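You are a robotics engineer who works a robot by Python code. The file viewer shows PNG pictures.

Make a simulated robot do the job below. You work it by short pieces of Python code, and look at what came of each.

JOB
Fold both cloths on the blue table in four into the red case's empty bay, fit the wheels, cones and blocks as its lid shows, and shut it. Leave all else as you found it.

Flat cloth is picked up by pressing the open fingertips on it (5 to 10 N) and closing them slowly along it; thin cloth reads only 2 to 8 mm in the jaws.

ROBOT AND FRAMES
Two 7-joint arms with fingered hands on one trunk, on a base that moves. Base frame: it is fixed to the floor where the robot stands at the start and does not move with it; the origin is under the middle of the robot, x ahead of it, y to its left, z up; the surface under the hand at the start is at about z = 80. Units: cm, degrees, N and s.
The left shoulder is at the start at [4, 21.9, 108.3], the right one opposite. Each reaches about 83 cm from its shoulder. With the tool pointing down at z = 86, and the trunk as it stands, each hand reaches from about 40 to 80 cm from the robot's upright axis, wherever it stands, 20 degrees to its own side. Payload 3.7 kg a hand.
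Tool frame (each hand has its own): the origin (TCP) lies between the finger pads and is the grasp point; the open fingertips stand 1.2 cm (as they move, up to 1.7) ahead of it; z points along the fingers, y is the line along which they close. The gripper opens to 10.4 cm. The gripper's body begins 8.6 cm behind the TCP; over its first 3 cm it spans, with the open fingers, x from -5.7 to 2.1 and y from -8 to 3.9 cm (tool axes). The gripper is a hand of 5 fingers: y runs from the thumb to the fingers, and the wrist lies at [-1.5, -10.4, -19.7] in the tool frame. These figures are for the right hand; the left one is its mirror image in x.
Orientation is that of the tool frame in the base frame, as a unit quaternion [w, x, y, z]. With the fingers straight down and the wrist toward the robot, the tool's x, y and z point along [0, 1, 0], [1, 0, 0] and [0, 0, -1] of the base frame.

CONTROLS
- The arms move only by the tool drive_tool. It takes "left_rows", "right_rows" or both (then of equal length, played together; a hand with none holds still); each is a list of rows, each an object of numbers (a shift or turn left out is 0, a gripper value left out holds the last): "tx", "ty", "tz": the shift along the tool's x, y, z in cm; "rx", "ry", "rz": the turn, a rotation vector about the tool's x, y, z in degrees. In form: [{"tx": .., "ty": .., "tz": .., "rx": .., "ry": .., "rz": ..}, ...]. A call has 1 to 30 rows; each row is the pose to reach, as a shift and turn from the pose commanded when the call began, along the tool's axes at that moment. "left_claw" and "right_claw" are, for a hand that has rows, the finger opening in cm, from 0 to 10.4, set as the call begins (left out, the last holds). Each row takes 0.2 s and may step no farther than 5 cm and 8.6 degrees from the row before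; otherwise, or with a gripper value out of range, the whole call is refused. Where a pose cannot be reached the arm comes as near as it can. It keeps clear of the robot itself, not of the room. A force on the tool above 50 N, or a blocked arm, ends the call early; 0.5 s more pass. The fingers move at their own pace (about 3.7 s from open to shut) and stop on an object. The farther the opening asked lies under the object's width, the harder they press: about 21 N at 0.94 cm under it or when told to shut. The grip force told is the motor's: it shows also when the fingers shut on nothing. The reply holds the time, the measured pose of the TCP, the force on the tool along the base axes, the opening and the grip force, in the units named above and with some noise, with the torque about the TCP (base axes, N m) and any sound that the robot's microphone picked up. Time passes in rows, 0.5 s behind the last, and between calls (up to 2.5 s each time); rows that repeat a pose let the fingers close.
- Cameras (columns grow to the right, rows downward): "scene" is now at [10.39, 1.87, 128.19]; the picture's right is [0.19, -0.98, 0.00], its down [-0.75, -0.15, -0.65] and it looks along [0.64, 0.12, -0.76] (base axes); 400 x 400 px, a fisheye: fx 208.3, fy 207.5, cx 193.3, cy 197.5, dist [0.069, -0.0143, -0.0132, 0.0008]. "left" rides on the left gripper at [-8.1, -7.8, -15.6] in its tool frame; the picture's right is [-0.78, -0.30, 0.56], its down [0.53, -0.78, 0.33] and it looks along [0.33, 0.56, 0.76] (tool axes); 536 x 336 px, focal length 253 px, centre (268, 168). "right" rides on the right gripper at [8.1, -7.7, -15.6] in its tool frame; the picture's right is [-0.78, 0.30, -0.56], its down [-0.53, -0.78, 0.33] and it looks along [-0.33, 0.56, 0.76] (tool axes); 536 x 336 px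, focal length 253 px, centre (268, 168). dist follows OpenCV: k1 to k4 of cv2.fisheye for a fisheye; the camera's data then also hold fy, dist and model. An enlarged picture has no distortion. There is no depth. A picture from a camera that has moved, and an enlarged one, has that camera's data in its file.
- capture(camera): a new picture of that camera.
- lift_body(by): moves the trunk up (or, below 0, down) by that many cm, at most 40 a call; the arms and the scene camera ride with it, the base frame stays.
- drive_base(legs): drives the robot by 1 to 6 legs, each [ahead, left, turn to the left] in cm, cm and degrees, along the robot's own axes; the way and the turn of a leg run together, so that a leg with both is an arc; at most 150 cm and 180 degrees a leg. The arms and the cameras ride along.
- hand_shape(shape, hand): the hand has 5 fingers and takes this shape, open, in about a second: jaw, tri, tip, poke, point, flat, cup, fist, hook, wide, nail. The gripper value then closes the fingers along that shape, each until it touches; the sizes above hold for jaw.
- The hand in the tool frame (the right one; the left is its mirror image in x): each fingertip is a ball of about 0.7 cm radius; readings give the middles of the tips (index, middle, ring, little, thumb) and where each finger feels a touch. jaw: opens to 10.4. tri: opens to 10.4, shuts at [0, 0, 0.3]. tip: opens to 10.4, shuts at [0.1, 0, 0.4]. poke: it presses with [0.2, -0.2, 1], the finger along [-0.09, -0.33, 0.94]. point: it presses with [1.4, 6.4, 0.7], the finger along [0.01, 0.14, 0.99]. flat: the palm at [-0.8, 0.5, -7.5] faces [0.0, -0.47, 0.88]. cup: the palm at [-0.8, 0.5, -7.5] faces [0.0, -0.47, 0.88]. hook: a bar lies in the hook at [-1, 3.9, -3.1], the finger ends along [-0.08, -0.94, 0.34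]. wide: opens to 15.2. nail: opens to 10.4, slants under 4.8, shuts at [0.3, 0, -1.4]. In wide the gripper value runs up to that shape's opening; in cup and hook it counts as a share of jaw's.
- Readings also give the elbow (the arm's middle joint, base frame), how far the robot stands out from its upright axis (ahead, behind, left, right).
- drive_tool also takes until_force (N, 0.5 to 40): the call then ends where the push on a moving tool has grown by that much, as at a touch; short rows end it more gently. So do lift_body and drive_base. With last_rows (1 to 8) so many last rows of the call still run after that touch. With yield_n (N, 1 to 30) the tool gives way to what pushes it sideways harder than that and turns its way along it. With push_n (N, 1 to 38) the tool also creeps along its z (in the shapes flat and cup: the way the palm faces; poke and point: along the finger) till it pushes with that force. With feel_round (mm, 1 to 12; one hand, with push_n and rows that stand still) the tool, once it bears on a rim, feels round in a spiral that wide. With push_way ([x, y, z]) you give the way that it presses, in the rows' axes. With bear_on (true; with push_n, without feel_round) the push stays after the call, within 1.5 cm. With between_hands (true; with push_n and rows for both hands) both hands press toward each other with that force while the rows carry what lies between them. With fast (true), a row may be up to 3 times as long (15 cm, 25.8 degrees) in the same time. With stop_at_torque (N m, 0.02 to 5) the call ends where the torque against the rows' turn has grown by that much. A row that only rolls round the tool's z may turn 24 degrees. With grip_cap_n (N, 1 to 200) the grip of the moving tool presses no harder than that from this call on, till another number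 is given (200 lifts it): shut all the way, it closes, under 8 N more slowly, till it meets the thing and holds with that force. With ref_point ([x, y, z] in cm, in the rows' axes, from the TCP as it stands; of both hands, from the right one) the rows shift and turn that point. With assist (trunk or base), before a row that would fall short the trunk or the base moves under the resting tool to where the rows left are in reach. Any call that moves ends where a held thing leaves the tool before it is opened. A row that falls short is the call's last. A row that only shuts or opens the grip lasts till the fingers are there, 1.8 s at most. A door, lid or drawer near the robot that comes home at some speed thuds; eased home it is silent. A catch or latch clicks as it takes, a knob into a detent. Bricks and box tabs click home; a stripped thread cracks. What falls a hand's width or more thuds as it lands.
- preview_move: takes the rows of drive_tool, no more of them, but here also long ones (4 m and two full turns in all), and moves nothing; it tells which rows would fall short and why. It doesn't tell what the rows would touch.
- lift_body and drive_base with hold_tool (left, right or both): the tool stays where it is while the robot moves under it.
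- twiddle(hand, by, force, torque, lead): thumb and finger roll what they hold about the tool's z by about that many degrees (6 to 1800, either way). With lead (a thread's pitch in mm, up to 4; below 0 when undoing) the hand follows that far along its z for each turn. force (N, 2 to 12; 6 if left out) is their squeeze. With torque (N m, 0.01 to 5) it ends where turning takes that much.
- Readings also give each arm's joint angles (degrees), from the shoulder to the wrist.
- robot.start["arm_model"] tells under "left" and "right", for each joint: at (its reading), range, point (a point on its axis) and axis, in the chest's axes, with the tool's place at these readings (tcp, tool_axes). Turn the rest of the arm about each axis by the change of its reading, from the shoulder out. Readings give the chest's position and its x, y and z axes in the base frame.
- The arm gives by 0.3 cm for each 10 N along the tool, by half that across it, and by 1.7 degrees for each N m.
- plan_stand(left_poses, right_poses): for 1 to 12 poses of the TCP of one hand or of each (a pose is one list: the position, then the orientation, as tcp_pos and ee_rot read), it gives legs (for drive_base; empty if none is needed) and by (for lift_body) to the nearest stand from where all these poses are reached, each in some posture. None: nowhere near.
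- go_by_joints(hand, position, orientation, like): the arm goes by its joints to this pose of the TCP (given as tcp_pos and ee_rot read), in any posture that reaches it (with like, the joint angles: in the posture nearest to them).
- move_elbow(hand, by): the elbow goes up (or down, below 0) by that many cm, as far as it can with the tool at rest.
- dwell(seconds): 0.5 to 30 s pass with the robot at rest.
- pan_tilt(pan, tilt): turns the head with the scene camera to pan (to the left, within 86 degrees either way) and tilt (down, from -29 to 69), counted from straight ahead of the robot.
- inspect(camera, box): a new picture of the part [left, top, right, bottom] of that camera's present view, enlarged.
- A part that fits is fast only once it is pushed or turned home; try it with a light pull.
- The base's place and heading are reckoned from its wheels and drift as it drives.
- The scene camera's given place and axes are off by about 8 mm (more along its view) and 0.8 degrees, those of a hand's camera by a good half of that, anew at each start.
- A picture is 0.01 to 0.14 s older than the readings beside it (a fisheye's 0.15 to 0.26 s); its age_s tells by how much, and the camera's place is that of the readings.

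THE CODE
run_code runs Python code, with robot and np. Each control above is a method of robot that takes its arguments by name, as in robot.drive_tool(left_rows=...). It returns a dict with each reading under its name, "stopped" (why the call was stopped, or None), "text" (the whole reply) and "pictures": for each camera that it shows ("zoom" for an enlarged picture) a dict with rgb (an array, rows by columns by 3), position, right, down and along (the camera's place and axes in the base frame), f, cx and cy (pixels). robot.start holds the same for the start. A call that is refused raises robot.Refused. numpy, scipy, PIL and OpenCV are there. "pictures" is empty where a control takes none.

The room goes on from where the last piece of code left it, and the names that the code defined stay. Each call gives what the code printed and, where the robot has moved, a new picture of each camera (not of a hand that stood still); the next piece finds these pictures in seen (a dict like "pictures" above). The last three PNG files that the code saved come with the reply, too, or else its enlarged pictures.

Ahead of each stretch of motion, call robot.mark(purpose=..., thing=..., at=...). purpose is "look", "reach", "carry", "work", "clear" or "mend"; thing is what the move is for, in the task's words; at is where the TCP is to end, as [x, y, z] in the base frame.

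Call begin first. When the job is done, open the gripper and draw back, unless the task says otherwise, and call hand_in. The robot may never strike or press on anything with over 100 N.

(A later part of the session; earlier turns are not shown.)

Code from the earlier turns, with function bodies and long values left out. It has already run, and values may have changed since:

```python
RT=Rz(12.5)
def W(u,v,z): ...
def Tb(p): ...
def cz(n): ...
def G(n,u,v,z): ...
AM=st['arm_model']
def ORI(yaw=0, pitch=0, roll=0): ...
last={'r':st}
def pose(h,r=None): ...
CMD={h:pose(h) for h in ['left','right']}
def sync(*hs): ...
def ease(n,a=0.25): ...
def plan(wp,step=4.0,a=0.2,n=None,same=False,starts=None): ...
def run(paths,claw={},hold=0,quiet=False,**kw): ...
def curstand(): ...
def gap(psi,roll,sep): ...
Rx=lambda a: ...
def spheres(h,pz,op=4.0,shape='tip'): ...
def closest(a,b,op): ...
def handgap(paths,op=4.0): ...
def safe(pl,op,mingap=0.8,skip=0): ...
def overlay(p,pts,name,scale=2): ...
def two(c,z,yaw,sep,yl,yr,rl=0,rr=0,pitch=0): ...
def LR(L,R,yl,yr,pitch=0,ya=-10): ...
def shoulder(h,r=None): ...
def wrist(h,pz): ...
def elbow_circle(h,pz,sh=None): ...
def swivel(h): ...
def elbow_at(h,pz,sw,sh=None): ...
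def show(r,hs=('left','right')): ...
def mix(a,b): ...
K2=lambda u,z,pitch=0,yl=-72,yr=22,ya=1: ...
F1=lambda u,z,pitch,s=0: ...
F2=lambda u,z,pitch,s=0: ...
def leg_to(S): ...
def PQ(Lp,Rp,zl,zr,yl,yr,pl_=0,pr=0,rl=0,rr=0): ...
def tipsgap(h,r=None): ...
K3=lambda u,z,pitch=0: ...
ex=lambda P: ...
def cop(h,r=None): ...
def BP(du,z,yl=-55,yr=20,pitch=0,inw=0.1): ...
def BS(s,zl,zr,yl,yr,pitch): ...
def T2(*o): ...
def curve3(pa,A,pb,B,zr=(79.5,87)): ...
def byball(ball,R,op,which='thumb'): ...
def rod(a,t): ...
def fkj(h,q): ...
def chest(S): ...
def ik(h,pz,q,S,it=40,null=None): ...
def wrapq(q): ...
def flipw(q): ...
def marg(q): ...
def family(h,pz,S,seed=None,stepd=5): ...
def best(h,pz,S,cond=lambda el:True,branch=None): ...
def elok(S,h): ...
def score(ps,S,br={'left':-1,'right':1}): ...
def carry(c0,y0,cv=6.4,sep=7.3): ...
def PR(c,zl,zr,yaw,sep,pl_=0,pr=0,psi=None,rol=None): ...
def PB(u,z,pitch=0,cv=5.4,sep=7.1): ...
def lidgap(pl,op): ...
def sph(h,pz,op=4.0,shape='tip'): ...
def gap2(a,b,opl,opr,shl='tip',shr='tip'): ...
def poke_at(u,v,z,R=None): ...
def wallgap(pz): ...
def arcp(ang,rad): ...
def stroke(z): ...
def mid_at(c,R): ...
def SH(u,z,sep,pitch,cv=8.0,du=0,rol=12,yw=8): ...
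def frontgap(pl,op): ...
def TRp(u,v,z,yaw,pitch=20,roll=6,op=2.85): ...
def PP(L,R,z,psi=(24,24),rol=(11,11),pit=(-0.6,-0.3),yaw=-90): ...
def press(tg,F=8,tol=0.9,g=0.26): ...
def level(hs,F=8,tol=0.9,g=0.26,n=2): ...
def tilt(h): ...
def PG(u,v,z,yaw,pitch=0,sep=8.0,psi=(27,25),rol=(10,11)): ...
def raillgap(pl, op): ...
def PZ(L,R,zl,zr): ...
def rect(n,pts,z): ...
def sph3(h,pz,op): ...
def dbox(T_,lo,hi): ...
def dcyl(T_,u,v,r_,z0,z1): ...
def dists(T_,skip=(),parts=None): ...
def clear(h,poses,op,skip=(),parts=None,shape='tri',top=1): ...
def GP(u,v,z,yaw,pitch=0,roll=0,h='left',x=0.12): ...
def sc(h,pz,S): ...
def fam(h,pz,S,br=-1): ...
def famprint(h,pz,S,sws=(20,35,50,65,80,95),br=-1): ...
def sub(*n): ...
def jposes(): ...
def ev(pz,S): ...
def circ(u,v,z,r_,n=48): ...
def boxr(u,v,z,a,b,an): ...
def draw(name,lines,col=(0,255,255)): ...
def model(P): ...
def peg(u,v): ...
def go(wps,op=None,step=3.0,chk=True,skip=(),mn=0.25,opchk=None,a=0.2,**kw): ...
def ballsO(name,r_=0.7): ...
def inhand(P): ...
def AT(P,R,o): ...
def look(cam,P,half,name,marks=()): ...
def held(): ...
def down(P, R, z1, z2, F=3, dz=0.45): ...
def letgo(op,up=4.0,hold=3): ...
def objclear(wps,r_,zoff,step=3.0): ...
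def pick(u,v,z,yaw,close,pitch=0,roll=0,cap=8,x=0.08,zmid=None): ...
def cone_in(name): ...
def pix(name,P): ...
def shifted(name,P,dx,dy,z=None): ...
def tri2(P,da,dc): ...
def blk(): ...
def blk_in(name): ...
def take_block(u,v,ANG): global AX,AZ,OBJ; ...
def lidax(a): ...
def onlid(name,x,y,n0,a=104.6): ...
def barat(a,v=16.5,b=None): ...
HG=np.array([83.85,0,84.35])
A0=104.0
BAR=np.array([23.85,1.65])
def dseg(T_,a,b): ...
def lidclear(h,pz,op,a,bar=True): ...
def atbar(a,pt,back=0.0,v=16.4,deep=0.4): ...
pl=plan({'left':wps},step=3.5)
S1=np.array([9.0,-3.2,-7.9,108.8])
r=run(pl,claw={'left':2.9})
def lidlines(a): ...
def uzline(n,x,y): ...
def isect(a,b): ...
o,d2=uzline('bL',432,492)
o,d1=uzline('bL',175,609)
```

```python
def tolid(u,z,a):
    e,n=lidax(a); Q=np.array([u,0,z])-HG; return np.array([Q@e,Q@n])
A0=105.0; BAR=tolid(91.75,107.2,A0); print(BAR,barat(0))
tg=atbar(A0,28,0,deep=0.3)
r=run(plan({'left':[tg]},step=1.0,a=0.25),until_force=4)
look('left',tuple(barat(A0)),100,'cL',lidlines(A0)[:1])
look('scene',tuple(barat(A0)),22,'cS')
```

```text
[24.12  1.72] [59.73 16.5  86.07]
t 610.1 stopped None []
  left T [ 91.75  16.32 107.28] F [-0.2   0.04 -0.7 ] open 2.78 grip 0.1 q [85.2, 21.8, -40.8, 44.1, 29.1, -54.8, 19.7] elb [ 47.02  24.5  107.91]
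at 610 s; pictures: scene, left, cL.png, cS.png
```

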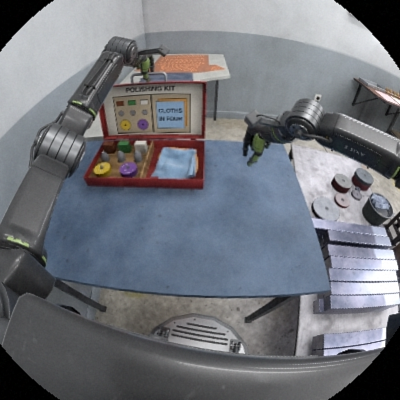

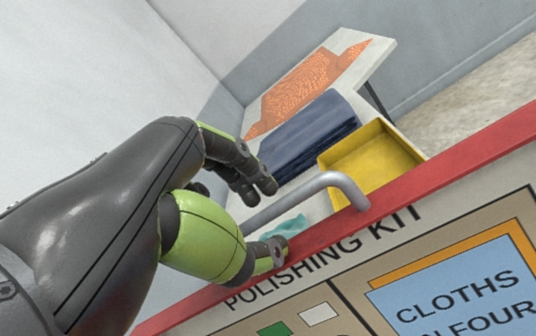

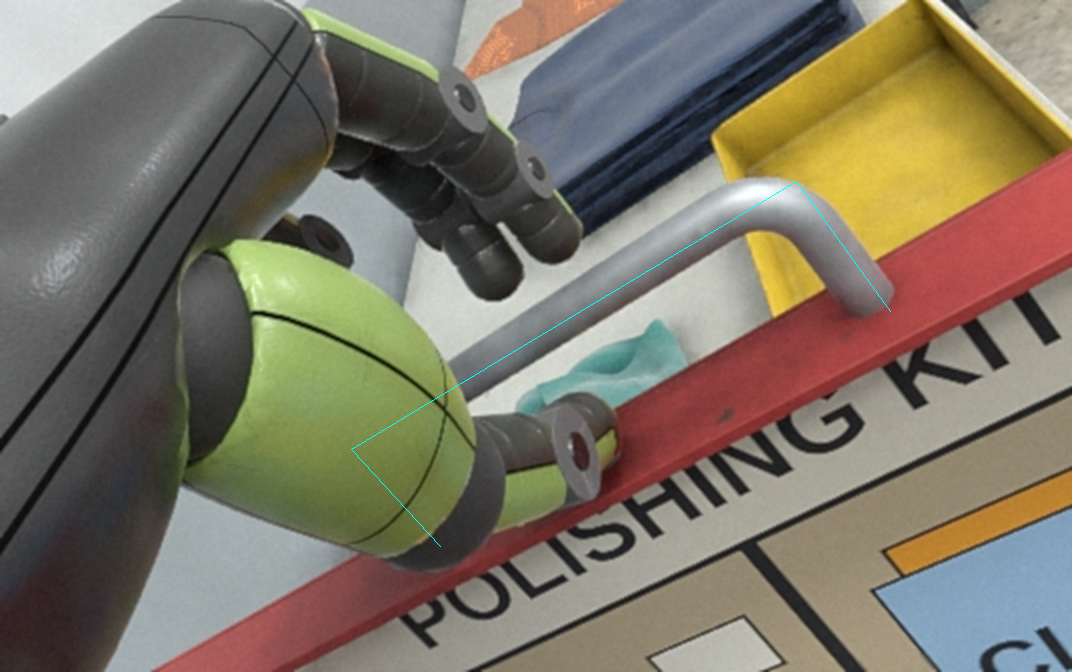

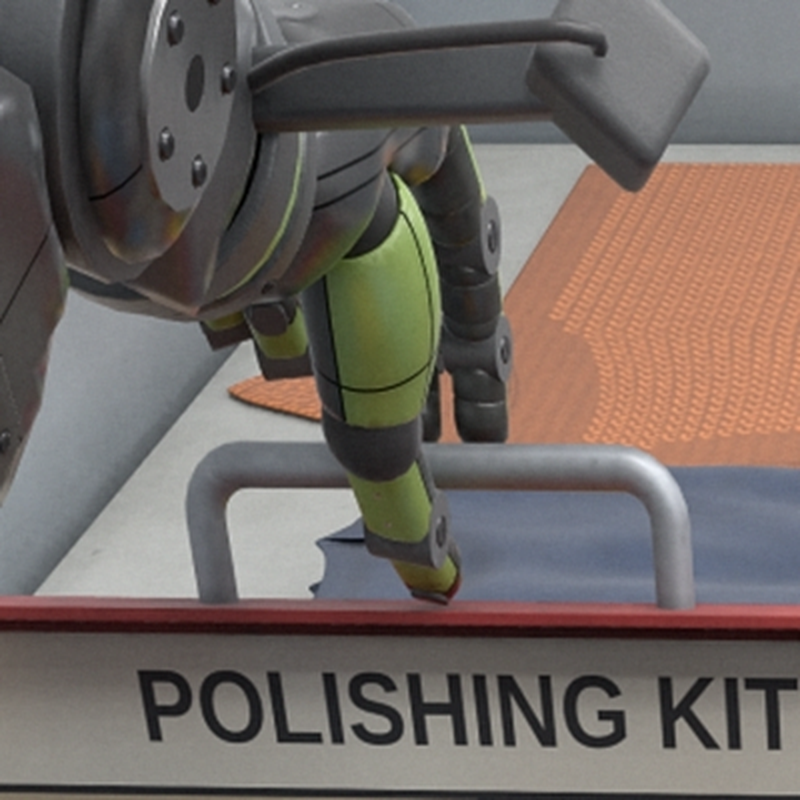

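```python
p,R=CMD['left']; q=(p+R[:,1]*0.25,R)
r=run({'left':[q]*6},claw={'left':0.0},grip_cap_n=14)
print([l for l in r['text'].split('\n') if 'left' in l and ('touch' in l or 'fingertips' in l)])
look('left',tuple(barat(A0)),80,'dL')
look('scene',tuple(barat(A0)),22,'dS')
```

```text
t 611.8 stopped None []
  left T [ 91.78  16.26 107.09] F [-5.26 -0.17 -0.3 ] open 0.58 grip 13.2 q [85.3, 21.5, -40.9, 43.4, 29.0, -54.6, 19.6] elb [ 47.07  24.27 107.91]
['left_fingertips: [[-0.71, 0.16, 0.16], [0.95, 0.1, 0.04], [2.5, -0.7, -5.79], [3.62, -0.79, -6.39], [-0.03, -0.96, 0.15]]', 'left_touch: [-, [0.88, -0.21, -0.46], -, -, [-0.09, -0.79, -0.59]]']
at 612 s; pictures: scene, left, dL.png, dS.png
```

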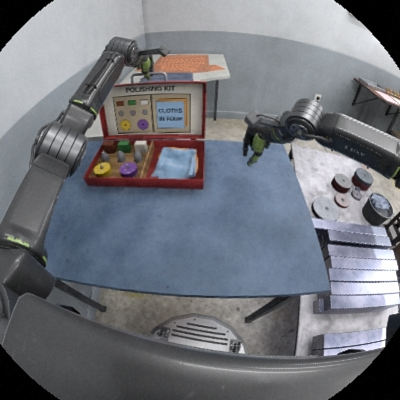

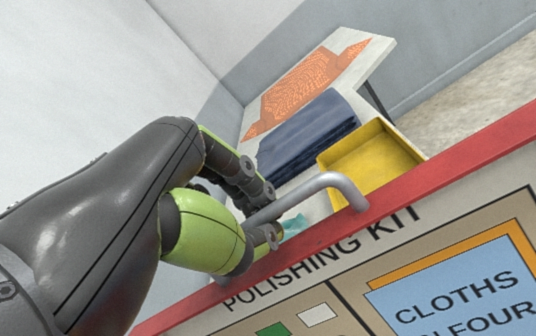

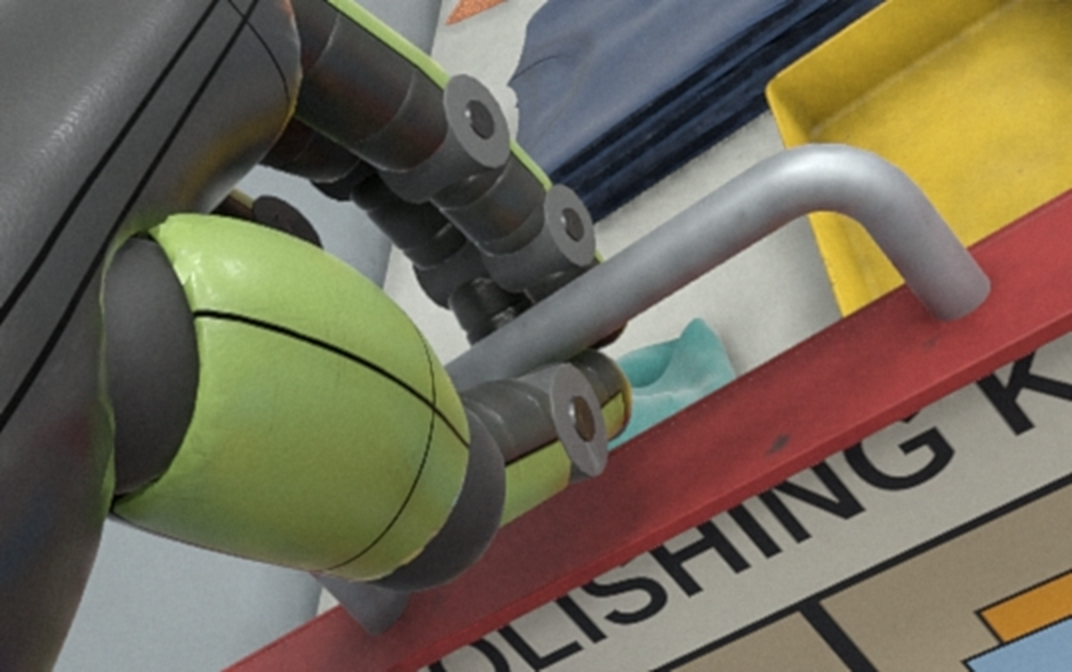

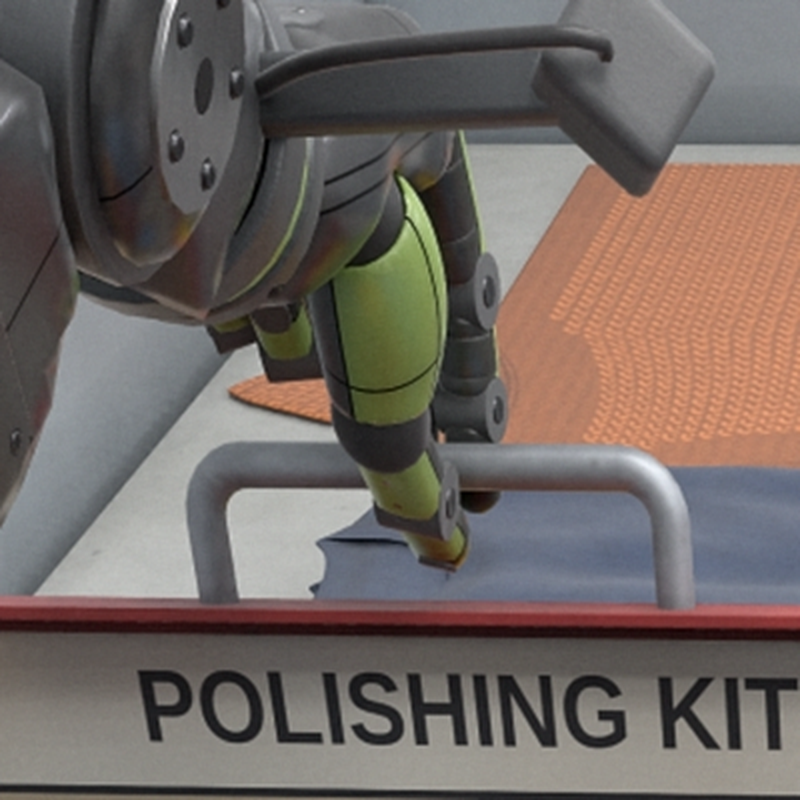

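```python
ob=np.array([0,-0.42,-0.87]); HL=np.array([83.8,0,84.6])
p,R=pose('left'); b0=Tb(p+R@ob); rad=np.hypot(b0[0]-HL[0],b0[2]-HL[2]); th0=np.degrees(np.arctan2(b0[2]-HL[2],HL[0]-b0[0])); vb=b0[1]
print(b0,rad,th0)
def arc(th,rad_=None,H=None):
    H=HL if H is None else H; r_=rad if rad_ is None else rad_
    pt=28+17*(th0-th)/(th0-3.7); R=ORI(0,pt,0); t=np.radians(th)
    return (W(H[0]-r_*np.cos(t),vb,H[2]+r_*np.sin(t))-R@ob,R)
def arcrows(a,b,n,acc=0.2): return [arc(a+(b-a)*s) for s in ease(n,acc)]
full=arcrows(th0,3.7,26)
print(safe({'left':full},1.0))
print([lidclear('right',CMD['right'],2.2,a)['lid'] for a in (90,60,30,0)])
robot.mark(purpose='work',thing="red case's lid",at=[float(x) for x in arc(3.7)[0]])
r=run({'left':arcrows(th0,70,10,0.25)})
print([l for l in r['text'].split('\n') if 'left' in l and ('touch' in l or 'torque' in l)])
```

```text
[ 91.01  16.26 107.66] 24.16446357485689 107.35510154021603
gap min 15.66
every row is in reach
True
[(19.35, 4), (12.94, 5), (10.13, 4), (11.63, 2)]
t 614.1 stopped None []
  left T [ 76.39  16.25 106.68] F [  3.17  -2.34 -11.  ] open 0.0 grip 14.9 q [64.4, 43.0, -36.3, 103.0, 24.0, -76.0, 41.9] elb [ 40.9   35.68 100.01]
['left_touch: [[-0.68, -0.08, -0.39], [0.68, -0.2, -0.19], -, -, [-0.12, -0.71, -0.42]]']
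at 614 s; pictures: scene, left
```

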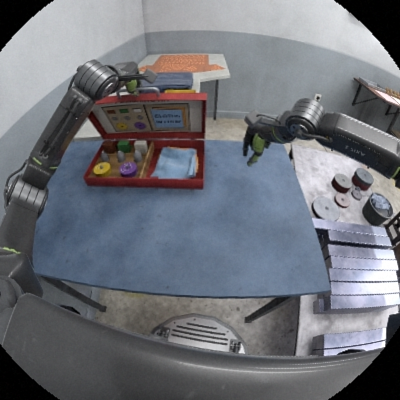

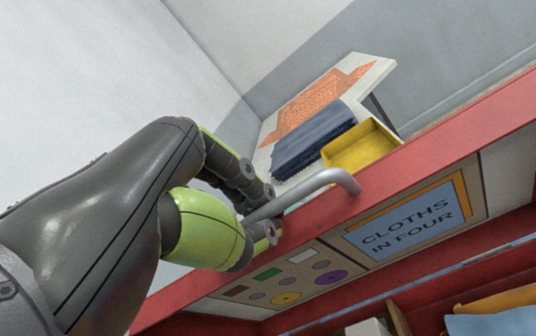

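```python
look('scene',(76,16,90),52,'m1')
look('left',tuple(Tb(pose('left')[0])),70,'m2')
look('right',(78,-3,84),90,'m3',[[(63,-3.3,84.35),(83.2,-3.3,84.35),(83.2,20,84.35)],[(63,-3.3,80.15),(83.2,-3.3,80.15)]])
print(r['text'])
```

```text
t: 614.1
left_tcp_pos: [71.06, 32.4, 106.68]
left_ee_rot: [0.184, 0.597, 0.747, 0.228]
left_force: [3.6, -1.6, -11.0]
left_moment: [0.02, -0.26, -0.06]
left_opening: 0.0
left_finger_force: 14.9
left_shape: tri
left_fingertips: [[-0.7, 0.13, 0.28], [0.87, -0.09, 0.14], [2.51, -0.4, -6.53], [3.75, -0.64, -7.1], [-0.09, -0.82, 0.13]]
left_touch: [[-0.68, -0.08, -0.39], [0.68, -0.2, -0.19], -, -, [-0.12, -0.71, -0.42]]
left_joint angles: [64.4, 43.0, -36.3, 103.0, 24.0, -76.0, 41.9]
left_elbow: [32.21, 43.69, 100.01]
right_tcp_pos: [66.72, -1.07, 92.1]
right_ee_rot: [-0.059, 0.535, 0.84, 0.067]
right_force: [0.5, -0.3, 0.3]
right_moment: [0.02, 0.1, 0.05]
right_opening: 2.15
right_finger_force: 0.2
right_shape: tip
right_fingertips: [[-0.02, 1.86, 0.4], [-0.9, -0.38, -4.82], [-2.52, -0.68, -5.6], [-3.71, -0.8, -6.26], [-0.01, -1.92, 0.24]]
right_joint angles: [99.8, 33.0, -99.7, 94.1, -105.8, 50.1, -127.5]
right_elbow: [43.7, -35.91, 113.21]
left joints allow a turn about the tool's z of: [160.0, -70.0]
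trunk travel left (down, up): [-32.6, 14.5]
robot x, y, heading: [9.64, -0.93, 4.7]
stands out: [66.0, 38.0, 51.0, 44.0]
chest position: [9.89, -0.89, 108.8]
chest axes: [[0.9967, 0.0811, -0.0045], [-0.0811, 0.9967, -0.0007], [0.0045, 0.0011, 1.0]]
head pan, tilt: [11.2, 49.5]
stops so far: 1
at 614 s; pictures: m1.png, m2.png, m3.png
```

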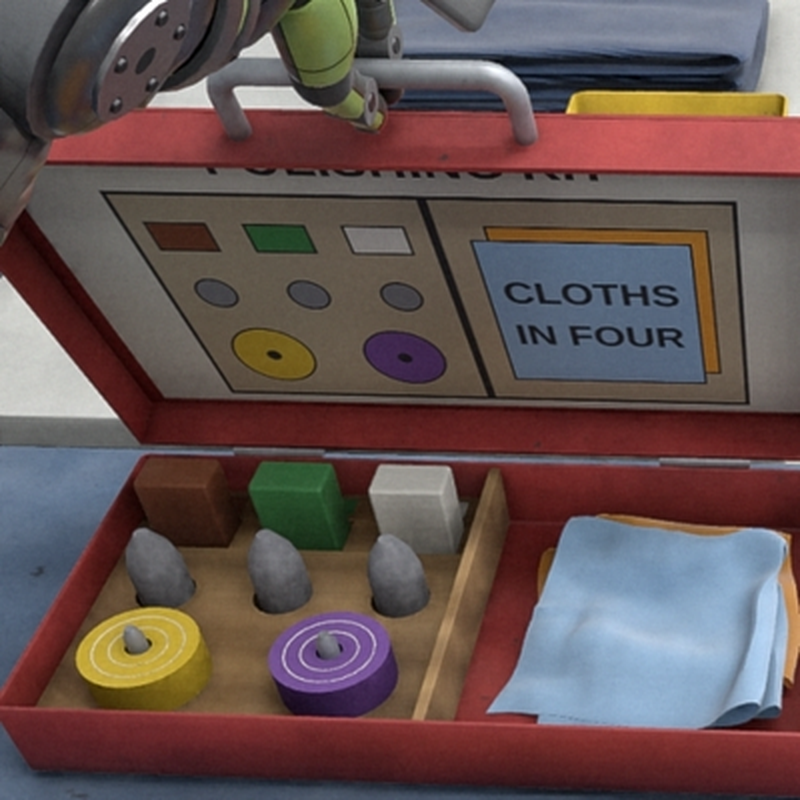

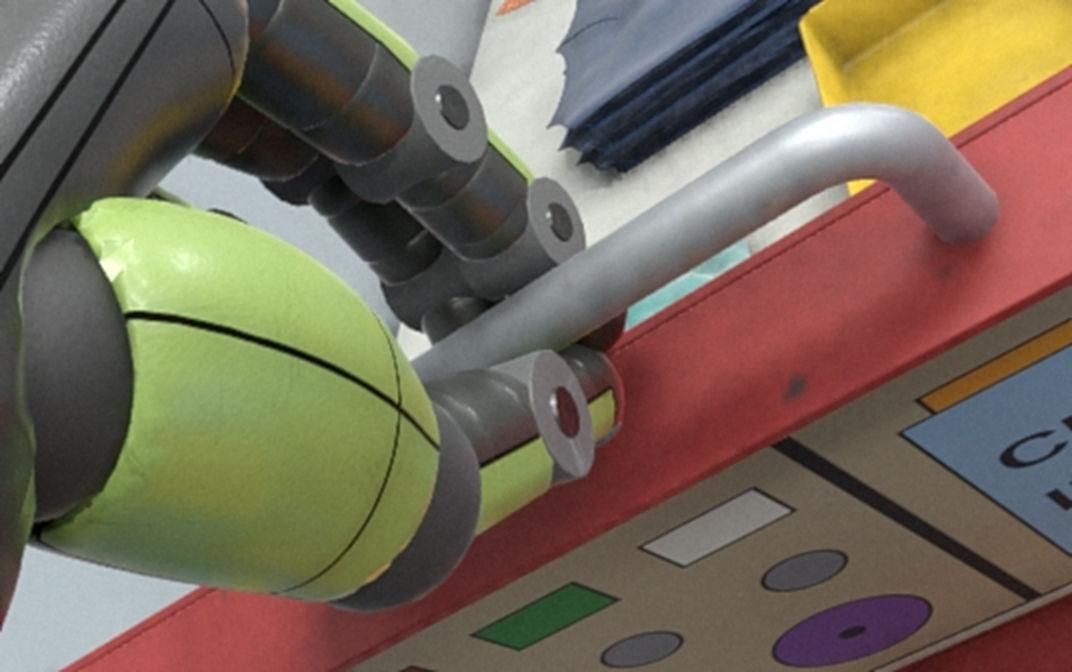

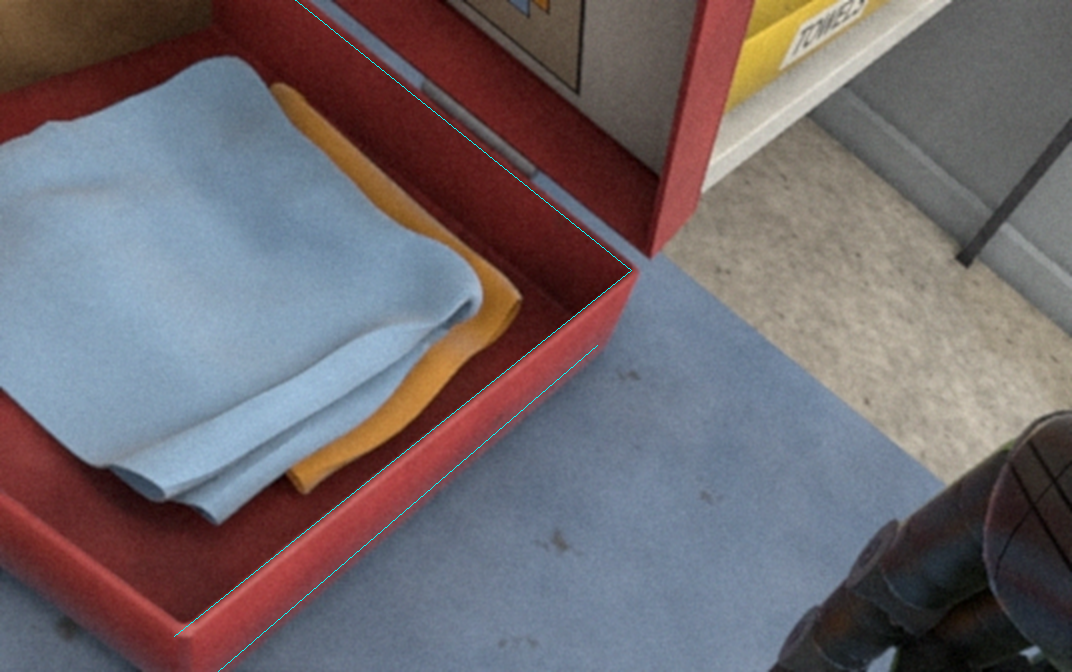

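```python
print(Tb(CMD['left'][0]),Tb(pose('left')[0]))
HL=np.array([84.4,0,84.5]); rad=24.0
p,R=CMD['left']; b=Tb(p+R@ob); th=np.degrees(np.arctan2(b[2]-HL[2],HL[0]-b[0])); print(b,th,np.hypot(b[2]-HL[2],HL[0]-b[0]))
r=run({'left':arcrows(th,33,10,0.2)})
def radF(r,th):
    F=np.array(r['left_force'])@RT; t=np.radians(th); return round(float(F@[-np.cos(t),0,np.sin(t)]),1),round(float(F@[np.sin(t),0,np.cos(t)]),1),round(F[1],1)
print('radial(out+), tangential(open+), v',radF(r,33)); print(r['left_touch'],r['left_opening'])
```

```text
[ 76.37  16.26 106.82] [ 76.39  16.25 106.68]
[ 75.54  16.26 107.31] 68.75979714185921 24.469377054518702
t 616.6 stopped None []
  left T [64.98 16.26 97.29] F [-2.27 -0.52 -1.2 ] open 0.0 grip 13.6 q [36.2, 56.7, -34.2, 132.4, 5.3, -73.8, 62.4] elb [31.46 42.19 95.  ]
radial(out+), tangential(open+), v (1.2, -2.2, np.float64(-0.5))
[[-1.14, -0.02, -1.31], None, None, None, [-0.05, -0.77, -0.68]] 0.0
at 617 s; pictures: scene, left
```

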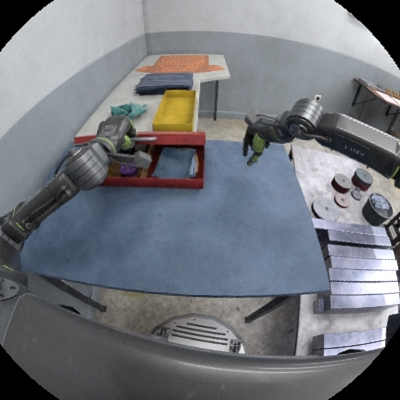

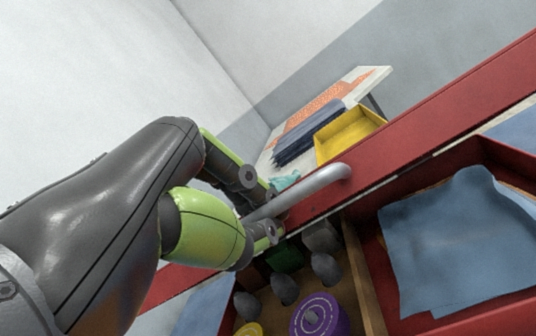

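```python
r=run({'left':arcrows(33,9.5,8,0.25)})
f=radF(r,9.5); print(f,r['left_touch'])
if abs(f[0])<7 and abs(f[1])<6 and not r['stopped']:
    r=run({'left':[arc(t) for t in np.linspace(9.5,0.5,13)[1:]]},until_force=6)
    print(radF(r,4),r['left_touch'],[l for l in r['text'].split('\n') if 'sound' in l or 'click' in l or 'thud' in l]); p,R=pose('left'); print('bar',Tb(p+R@ob))
look('scene',(68,12,85),55,'n1')
look('right',(66,-3,85),90,'n2')
look('left',(63,10,85),100,'n3')
```

```text
t 618.7 stopped None []
  left T [61.57 16.35 88.07] F [-0.42  2.25 -2.9 ] open 0.0 grip 13.7 q [16.1, 57.8, -38.5, 133.5, -21.6, -66.3, 77.1] elb [25.97 43.22 92.1 ]
(-0.1, -2.9, np.float64(2.2)) [[-1.1, 0.0, -1.44], None, None, None, [-0.06, -1.02, -1.75]]
t 621.5 stopped stopped in row 12 (left hand): the force on the tool changed by as much as was asked; the commanded pose now lies on the row's line, as far along as the tool got []
  left T [61.26 16.36 85.35] F [-1.11  2.4  -2.3 ] open 0.0 grip 13.7 q [11.5, 56.3, -39.2, 130.5, -29.7, -63.0, 80.9] elb [24.56 42.92 90.91]
(0.9, -2.4, np.float64(2.4)) [[-0.9, 0.19, -1.59], None, None, None, [-0.17, -0.82, -1.84]] []
bar [60.35 16.36 85.66]
at 622 s; pictures: scene, left, n1.png, n2.png, n3.png
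```

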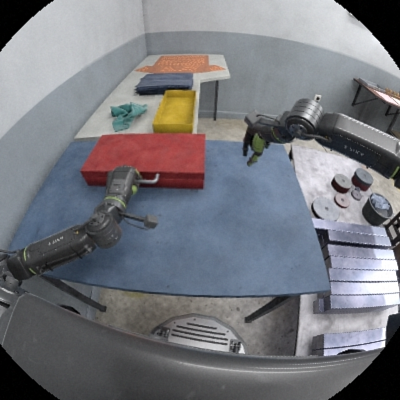

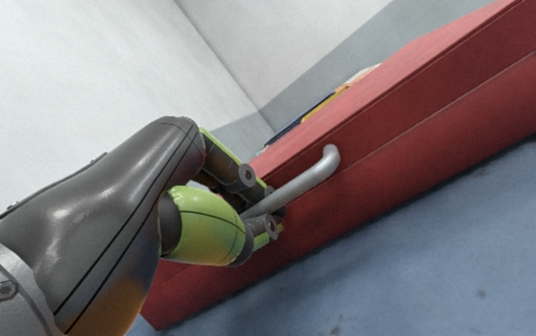

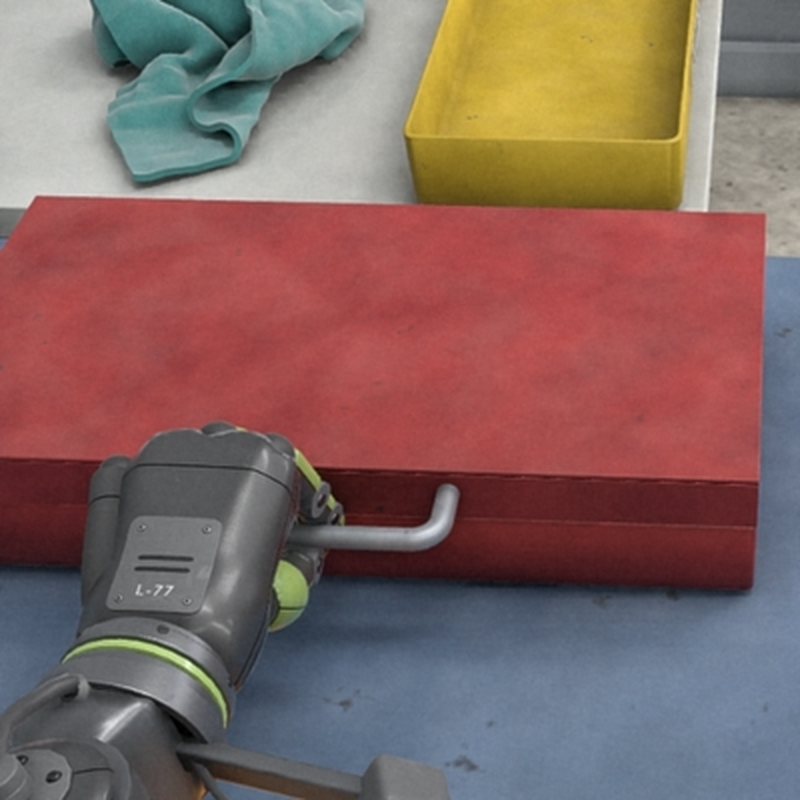

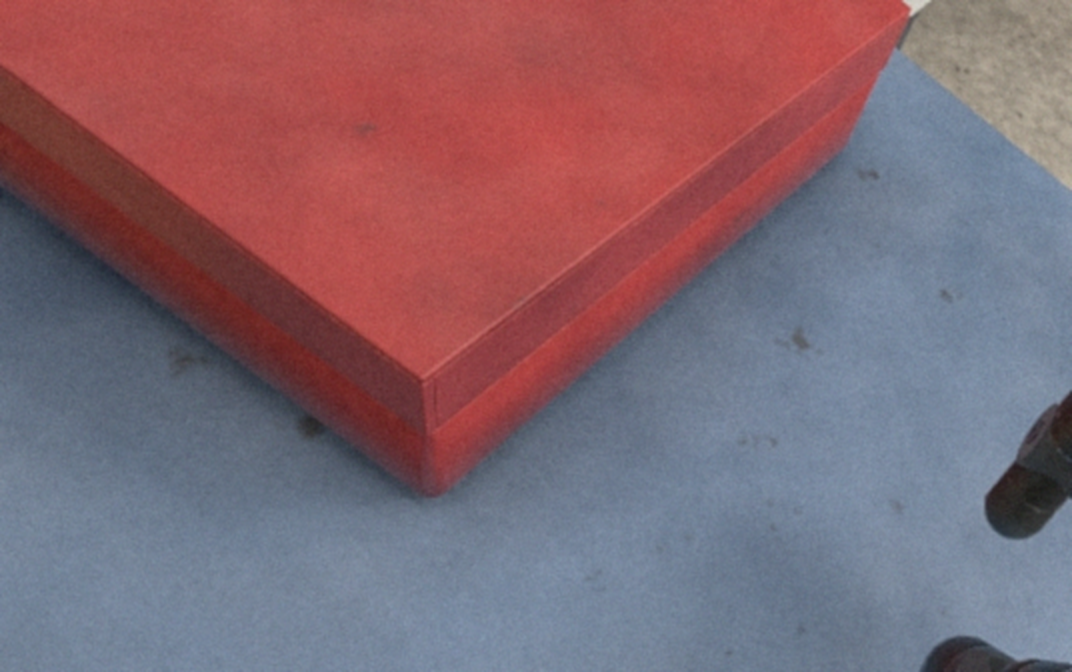

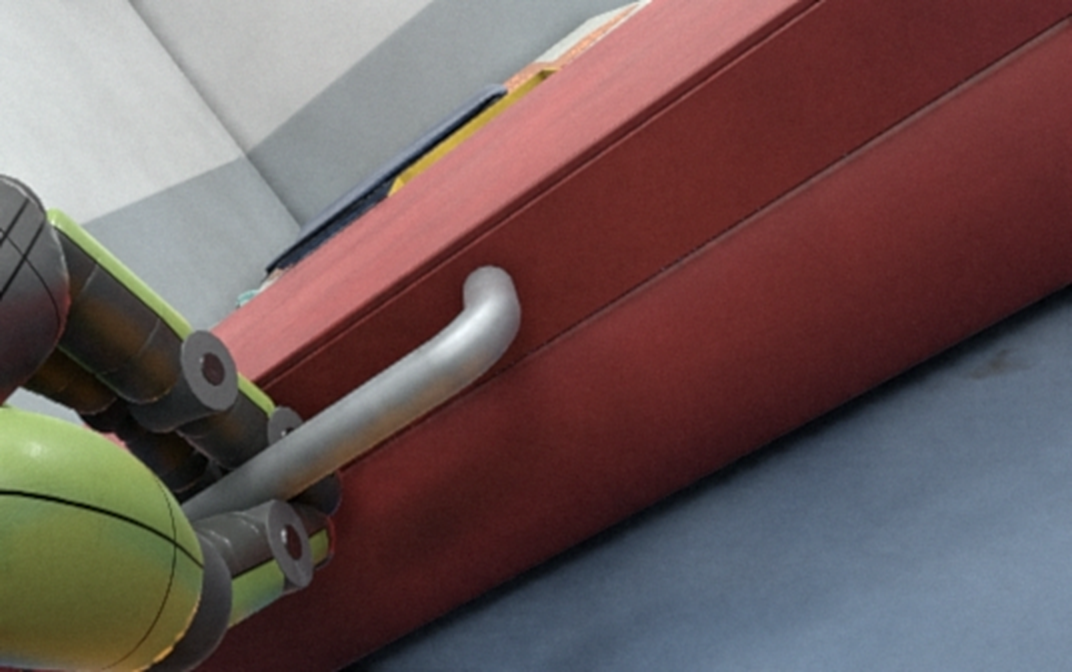

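```python
print(r['text'][:900])
look('left',(63,5,84.3),30,'s1')
look('right',(63,-3.3,84.3),30,'s2')
look('scene',(63,30,84.3),18,'s3')
```

```text
t: 621.5
left_tcp_pos: [56.27, 29.23, 85.35]
left_ee_rot: [0.241, 0.577, 0.72, 0.301]
left_force: [-1.6, 2.1, -2.3]
left_moment: [-0.03, -0.13, -0.18]
left_opening: 0.0
left_finger_force: 13.7
left_shape: tri
left_fingertips: [[-0.83, 0.02, 0.41], [1.04, -0.59, 0.06], [2.54, -0.33, -6.58], [3.75, -0.64, -7.1], [-0.21, -0.7, 0.32]]
left_touch: [[-0.9, 0.19, -1.59], -, -, -, [-0.17, -0.82, -1.84]]
left_joint angles: [11.5, 56.3, -39.2, 130.5, -29.7, -63.0, 80.9]
left_elbow: [14.69, 47.22, 90.91]
right_tcp_pos: [66.64, -1.04, 92.15]
right_ee_rot: [-0.059, 0.535, 0.84, 0.067]
right_force: [0.5, -0.5, 0.6]
right_moment: [0.01, 0.12, 0.05]
right_opening: 2.15
right_finger_force: 0.0
right_shape: tip
right_fingertips: [[-0.02, 1.86, 0.4], [-0.9, -0.38, -4.82], [-2.52, -0.68, -5.6], [-3.71, -0.8, -6.26], [-0.01, -1.92, 0.24]]
right_joint angles: [99.6, 32.8, -99.7, 93.4, -105.6, 49.9, -127.9]
ri
at 622 s; pictures: s1.png, s2.png, s3.png
```

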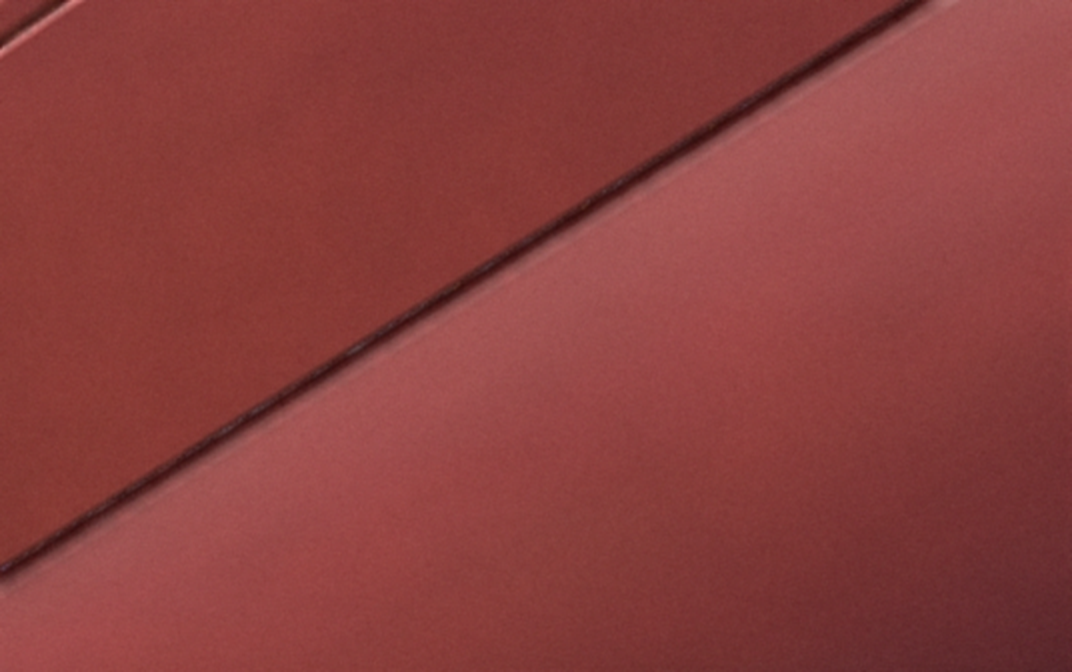

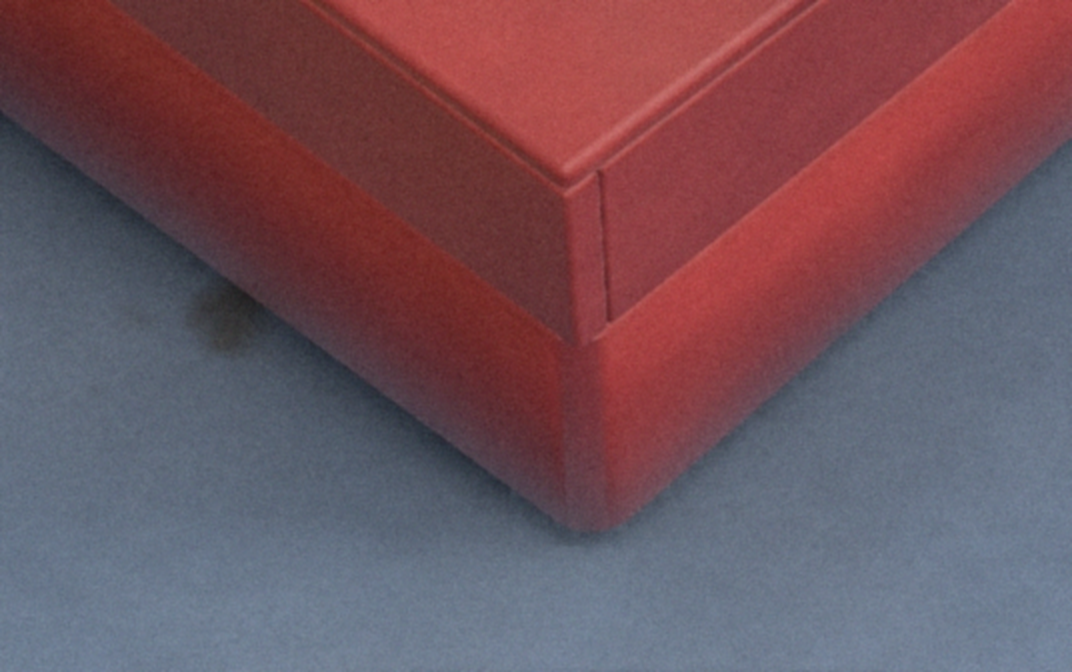

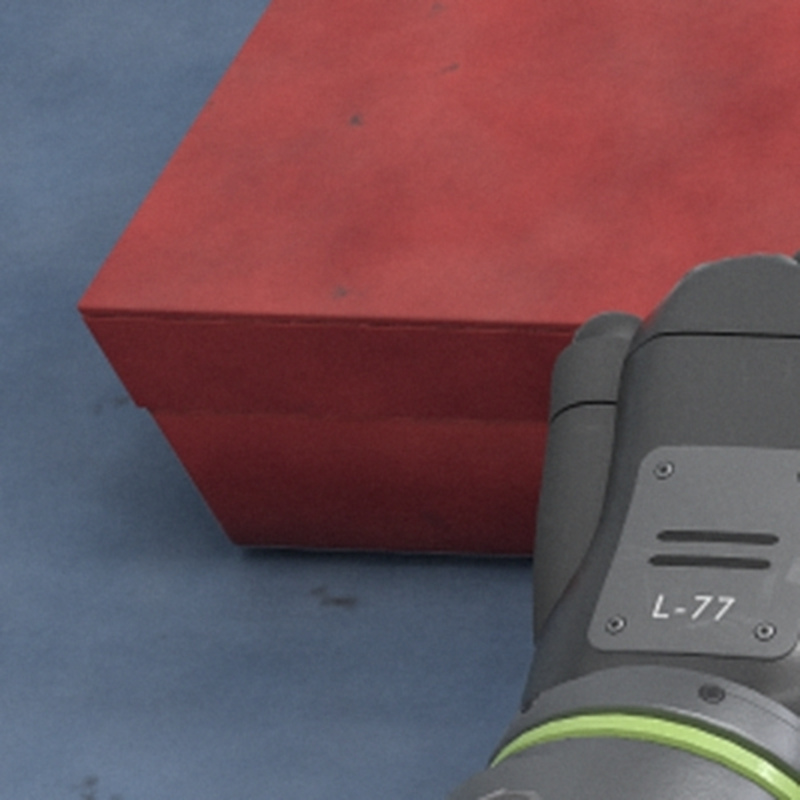

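```python
p,R=CMD['left']; print(Tb(p))
r=run({'left':[(p+[0,0,-d],R) for d in np.linspace(0.15,0.9,6)]},until_force=14)
print(r['left_touch'],r['left_fingertips'],[l for l in r['text'].split('\n') if 'sound' in l or 'click' in l or 'thud' in l])
look('left',(63,5,84.3),30,'s1')
```

```text
[61.26 16.36 85.35]
t 623.2 stopped None []
  left T [61.39 16.25 84.87] F [5.18 1.21 5.5 ] open 0.0 grip 13.8 q [11.0, 55.7, -39.2, 129.6, -30.7, -62.3, 81.6] elb [24.52 42.73 90.6 ]
[[-0.96, 0.4, -2.04], None, None, None, None] [[-1.04, 0.15, 0.34], [0.95, -0.58, 0.03], [2.54, -0.33, -6.58], [3.75, -0.64, -7.1], [-0.29, -0.56, 0.17]] []
at 623 s; pictures: scene, left, s1.png
```

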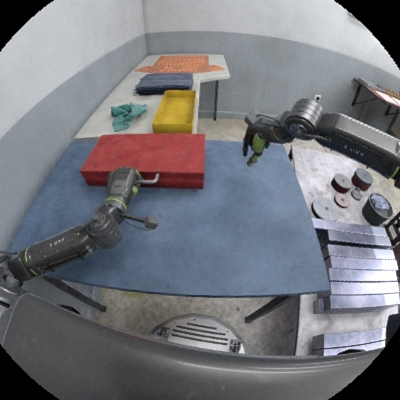

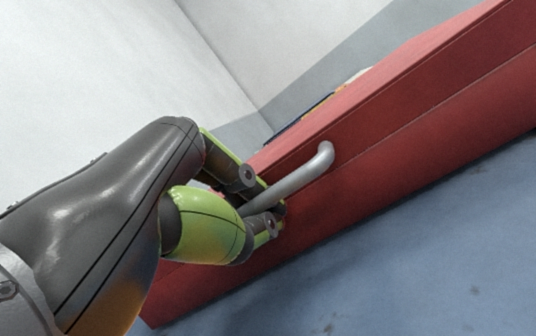

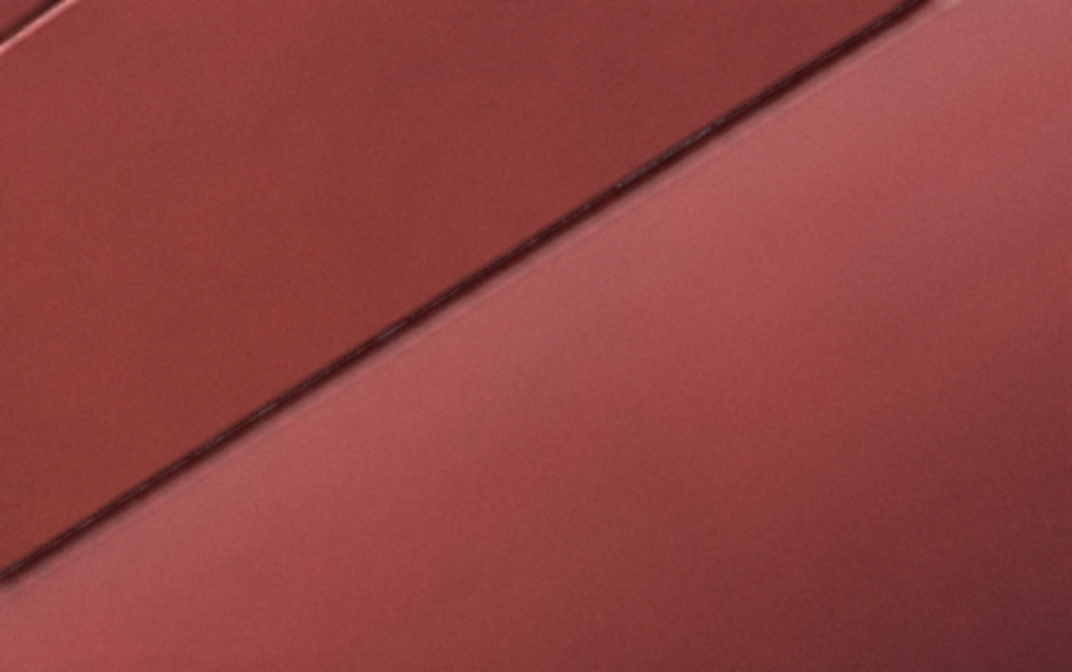

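```python
p,R=pose('left'); R=CMD['left'][1]; barP=p+R@np.array([0,-0.05,-2.1]); print(Tb(barP))
def off(zb,yb=0.05): return (barP-R@np.array([0,yb,zb]),R)
first=[off(-1.95),off(-1.7),off(-1.45),off(-1.1)]
wps=[off(0.6),off(2.0),GP(58.6,19.5,91.8,0,26,0),GP(58,25,99,0,10,0)]
rest=plan({'left':wps},step=2.2,a=0.2,starts={'left':first[-1]})['left']
pl={'left':first+rest}
HG_,BAR_=HG.copy(),BAR.copy()
HG=np.array([84.0,0,84.5]); BAR=tolid(Tb(barP)[0],Tb(barP)[2],0); print(BAR)
for z in pl['left']:
    c,Rc=chest(curstand()); sh=c+Rc@np.array(AM['left']['point'][1])
    print(Tb(z[0]).round(1),round(np.linalg.norm(wrist('left',z)-sh),1),lidclear('left',z,1.9,0))
print(safe(pl,2.0))
```

```text
[59.86 16.24 86.31]
[24.14  1.81]
[61.2 16.2 84.9] 29.7 {'lid': (-0.22, 16), 'legs': (2.53, 22), 'table': (2.51, 6), 'bar': (0.52, 3)}
[61.  16.2 85.1] 29.4 {'lid': (-0.04, 16), 'legs': (2.75, 22), 'table': (2.68, 6), 'bar': (0.5, 3)}
[60.9 16.2 85.3] 29.2 {'lid': (0.13, 16), 'legs': (2.98, 22), 'table': (2.86, 6), 'bar': (0.52, 3)}
[60.6 16.2 85.5] 28.8 {'lid': (0.38, 16), 'legs': (3.3, 22), 'table': (3.1, 6), 'bar': (0.59, 3)}
[60.4 16.2 85.8] 28.5 {'lid': (0.64, 16), 'legs': (3.64, 22), 'table': (3.36, 6), 'bar': (0.69, 6)}
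[59.6 16.2 86.5] 27.4 {'lid': (1.42, 16), 'legs': (3.76, 16), 'table': (4.13, 6), 'bar': (0.4, 16)}
[58.4 16.2 87.8] 25.7 {'lid': (2.74, 16), 'legs': (4.17, 16), 'table': (5.38, 6), 'bar': (1.13, 6)}
[58.2 16.5 88.7] 24.7 {'lid': (3.17, 16), 'legs': (4.42, 16), 'table': (6.41, 6), 'bar': (1.59, 6)}
[58.2 17.  89.5] 24.2 {'lid': (3.5, 16), 'legs': (4.46, 16), 'table': (7.27, 6), 'bar': (2.08, 6)}
[58.3 17.7 90.2] 24.1 {'lid': (3.79, 16), 'legs': (4.46, 16), 'table': (8.05, 6), 'bar': (2.58, 6)}
[58.4 18.4 91. ] 24.4 {'lid': (4.18, 16), 'legs': (4.56, 6), 'table': (8.9, 6), 'bar': (3.2, 6)}
[58.5 19.3 91.9] 24.9 {'lid': (4.81, 16), 'legs': (4.81, 6), 'table': (9.93, 6), 'bar': (4.06, 6)}
[58.4 20.2 93.2] 25.5 {'lid': (5.77, 16), 'legs': (5.57, 6), 'table': (11.24, 6), 'bar': (5.26, 6)}
[58.3 21.3 94.6] 26.5 {'lid': (7.03, 16), 'legs': (6.8, 6), 'table': (12.8, 6), 'bar': (6.75, 6)}
[58.2 22.6 96.3] 27.8 {'lid': (8.53, 16), 'legs': (8.48, 6), 'table': (14.57, 6), 'bar': (8.48, 6)}
[58.1 23.8 97.9] 29.2 {'lid': (10.02, 16), 'legs': (10.27, 6), 'table': (16.28, 6), 'bar': (10.27, 6)}
[58.  24.6 99. ] 30.2 {'lid': (10.98, 16), 'legs': (11.46, 6), 'table': (17.37, 6), 'bar': (11.46, 6)}
[57.9 24.9 99.3] 30.6 {'lid': (11.3, 16), 'legs': (11.87, 6), 'table': (17.74, 6), 'bar': (11.87, 6)}
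gap min 21.9
every row is in reach
True
at 623 s; pictures: scene
```

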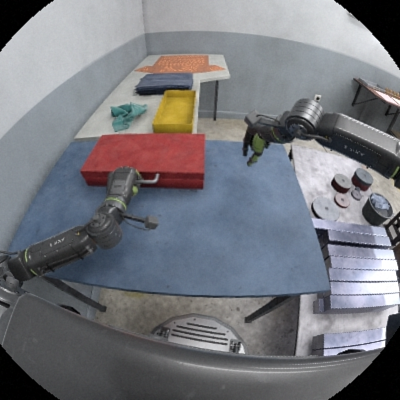

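```python
first=[off(-1.7),off(-1.45),off(-1.2),off(-0.9),off(-0.4)]
rest=plan({'left':wps},step=2.4,a=0.15,starts={'left':first[-1]})['left']
robot.mark(purpose='clear',thing="red case's lid handle",at=[float(x) for x in rest[-1][0]])
r=run({'left':first},claw={'left':1.9},grip_cap_n=200)
print(r['left_touch'])
if not r['stopped'] and r['left_opening']>1.3 and np.linalg.norm(r['left_force'])<5:
    r=run({'left':rest},claw={'left':5.0})
    print([l for l in r['text'].split('\n') if 'sound' in l or 'click' in l or 'thud' in l])
look('scene',(70,16,85),62,'e1',[[(63,-3.3,80.15),(63,35.9,80.15)],[(63,-3.3,84.35),(63,35.9,84.35)]])
look('left',(63,16,85),140,'e2')
look('right',(70,-3.3,84.3),80,'e3')
```

```text
t 625.2 stopped None []
  left T [60.08 16.22 85.94] F [-0.1   0.94 -0.7 ] open 1.94 grip 0.1 q [10.1, 57.0, -38.6, 133.3, -29.7, -64.7, 80.4] elb [24.24 43.16 91.1 ]
Traceback (most recent call last):
  File "code320", line 5, in <module>
    print(r['left_touch'])
          ~^^^^^^^^^^^^^^
KeyError: 'left_touch'
at 625 s; pictures: scene, left
```

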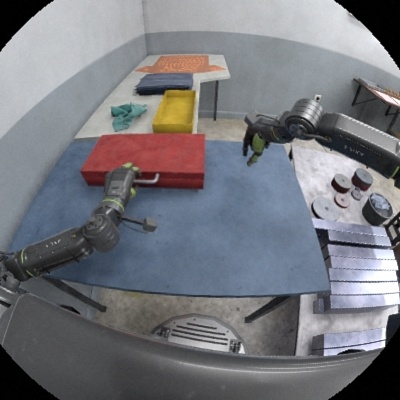

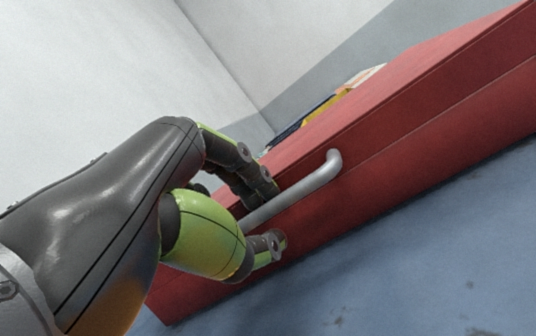

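```python
r=run({'left':rest},claw={'left':4.5})
print([l for l in r['text'].split('\n') if 'sound' in l or 'click' in l or 'thud' in l])
look('scene',(70,16,85),62,'e1',[[(63,-3.3,80.15),(63,35.9,80.15)],[(63,-3.3,84.35),(63,35.9,84.35)]])
look('left',(63,16,85),140,'e2')
look('right',(70,-3.3,84.3),80,'e3')
```

```text
t 628.1 stopped None []
  left T [58.01 24.91 99.26] F [-0.09 -0.39 -0.5 ] open 4.41 grip 0.0 q [45.3, 73.7, -21.1, 128.1, 58.7, -86.9, 48.1] elb [ 28.15  47.01 103.52]
[]
at 628 s; pictures: scene, left, e1.png, e2.png, e3.png
```

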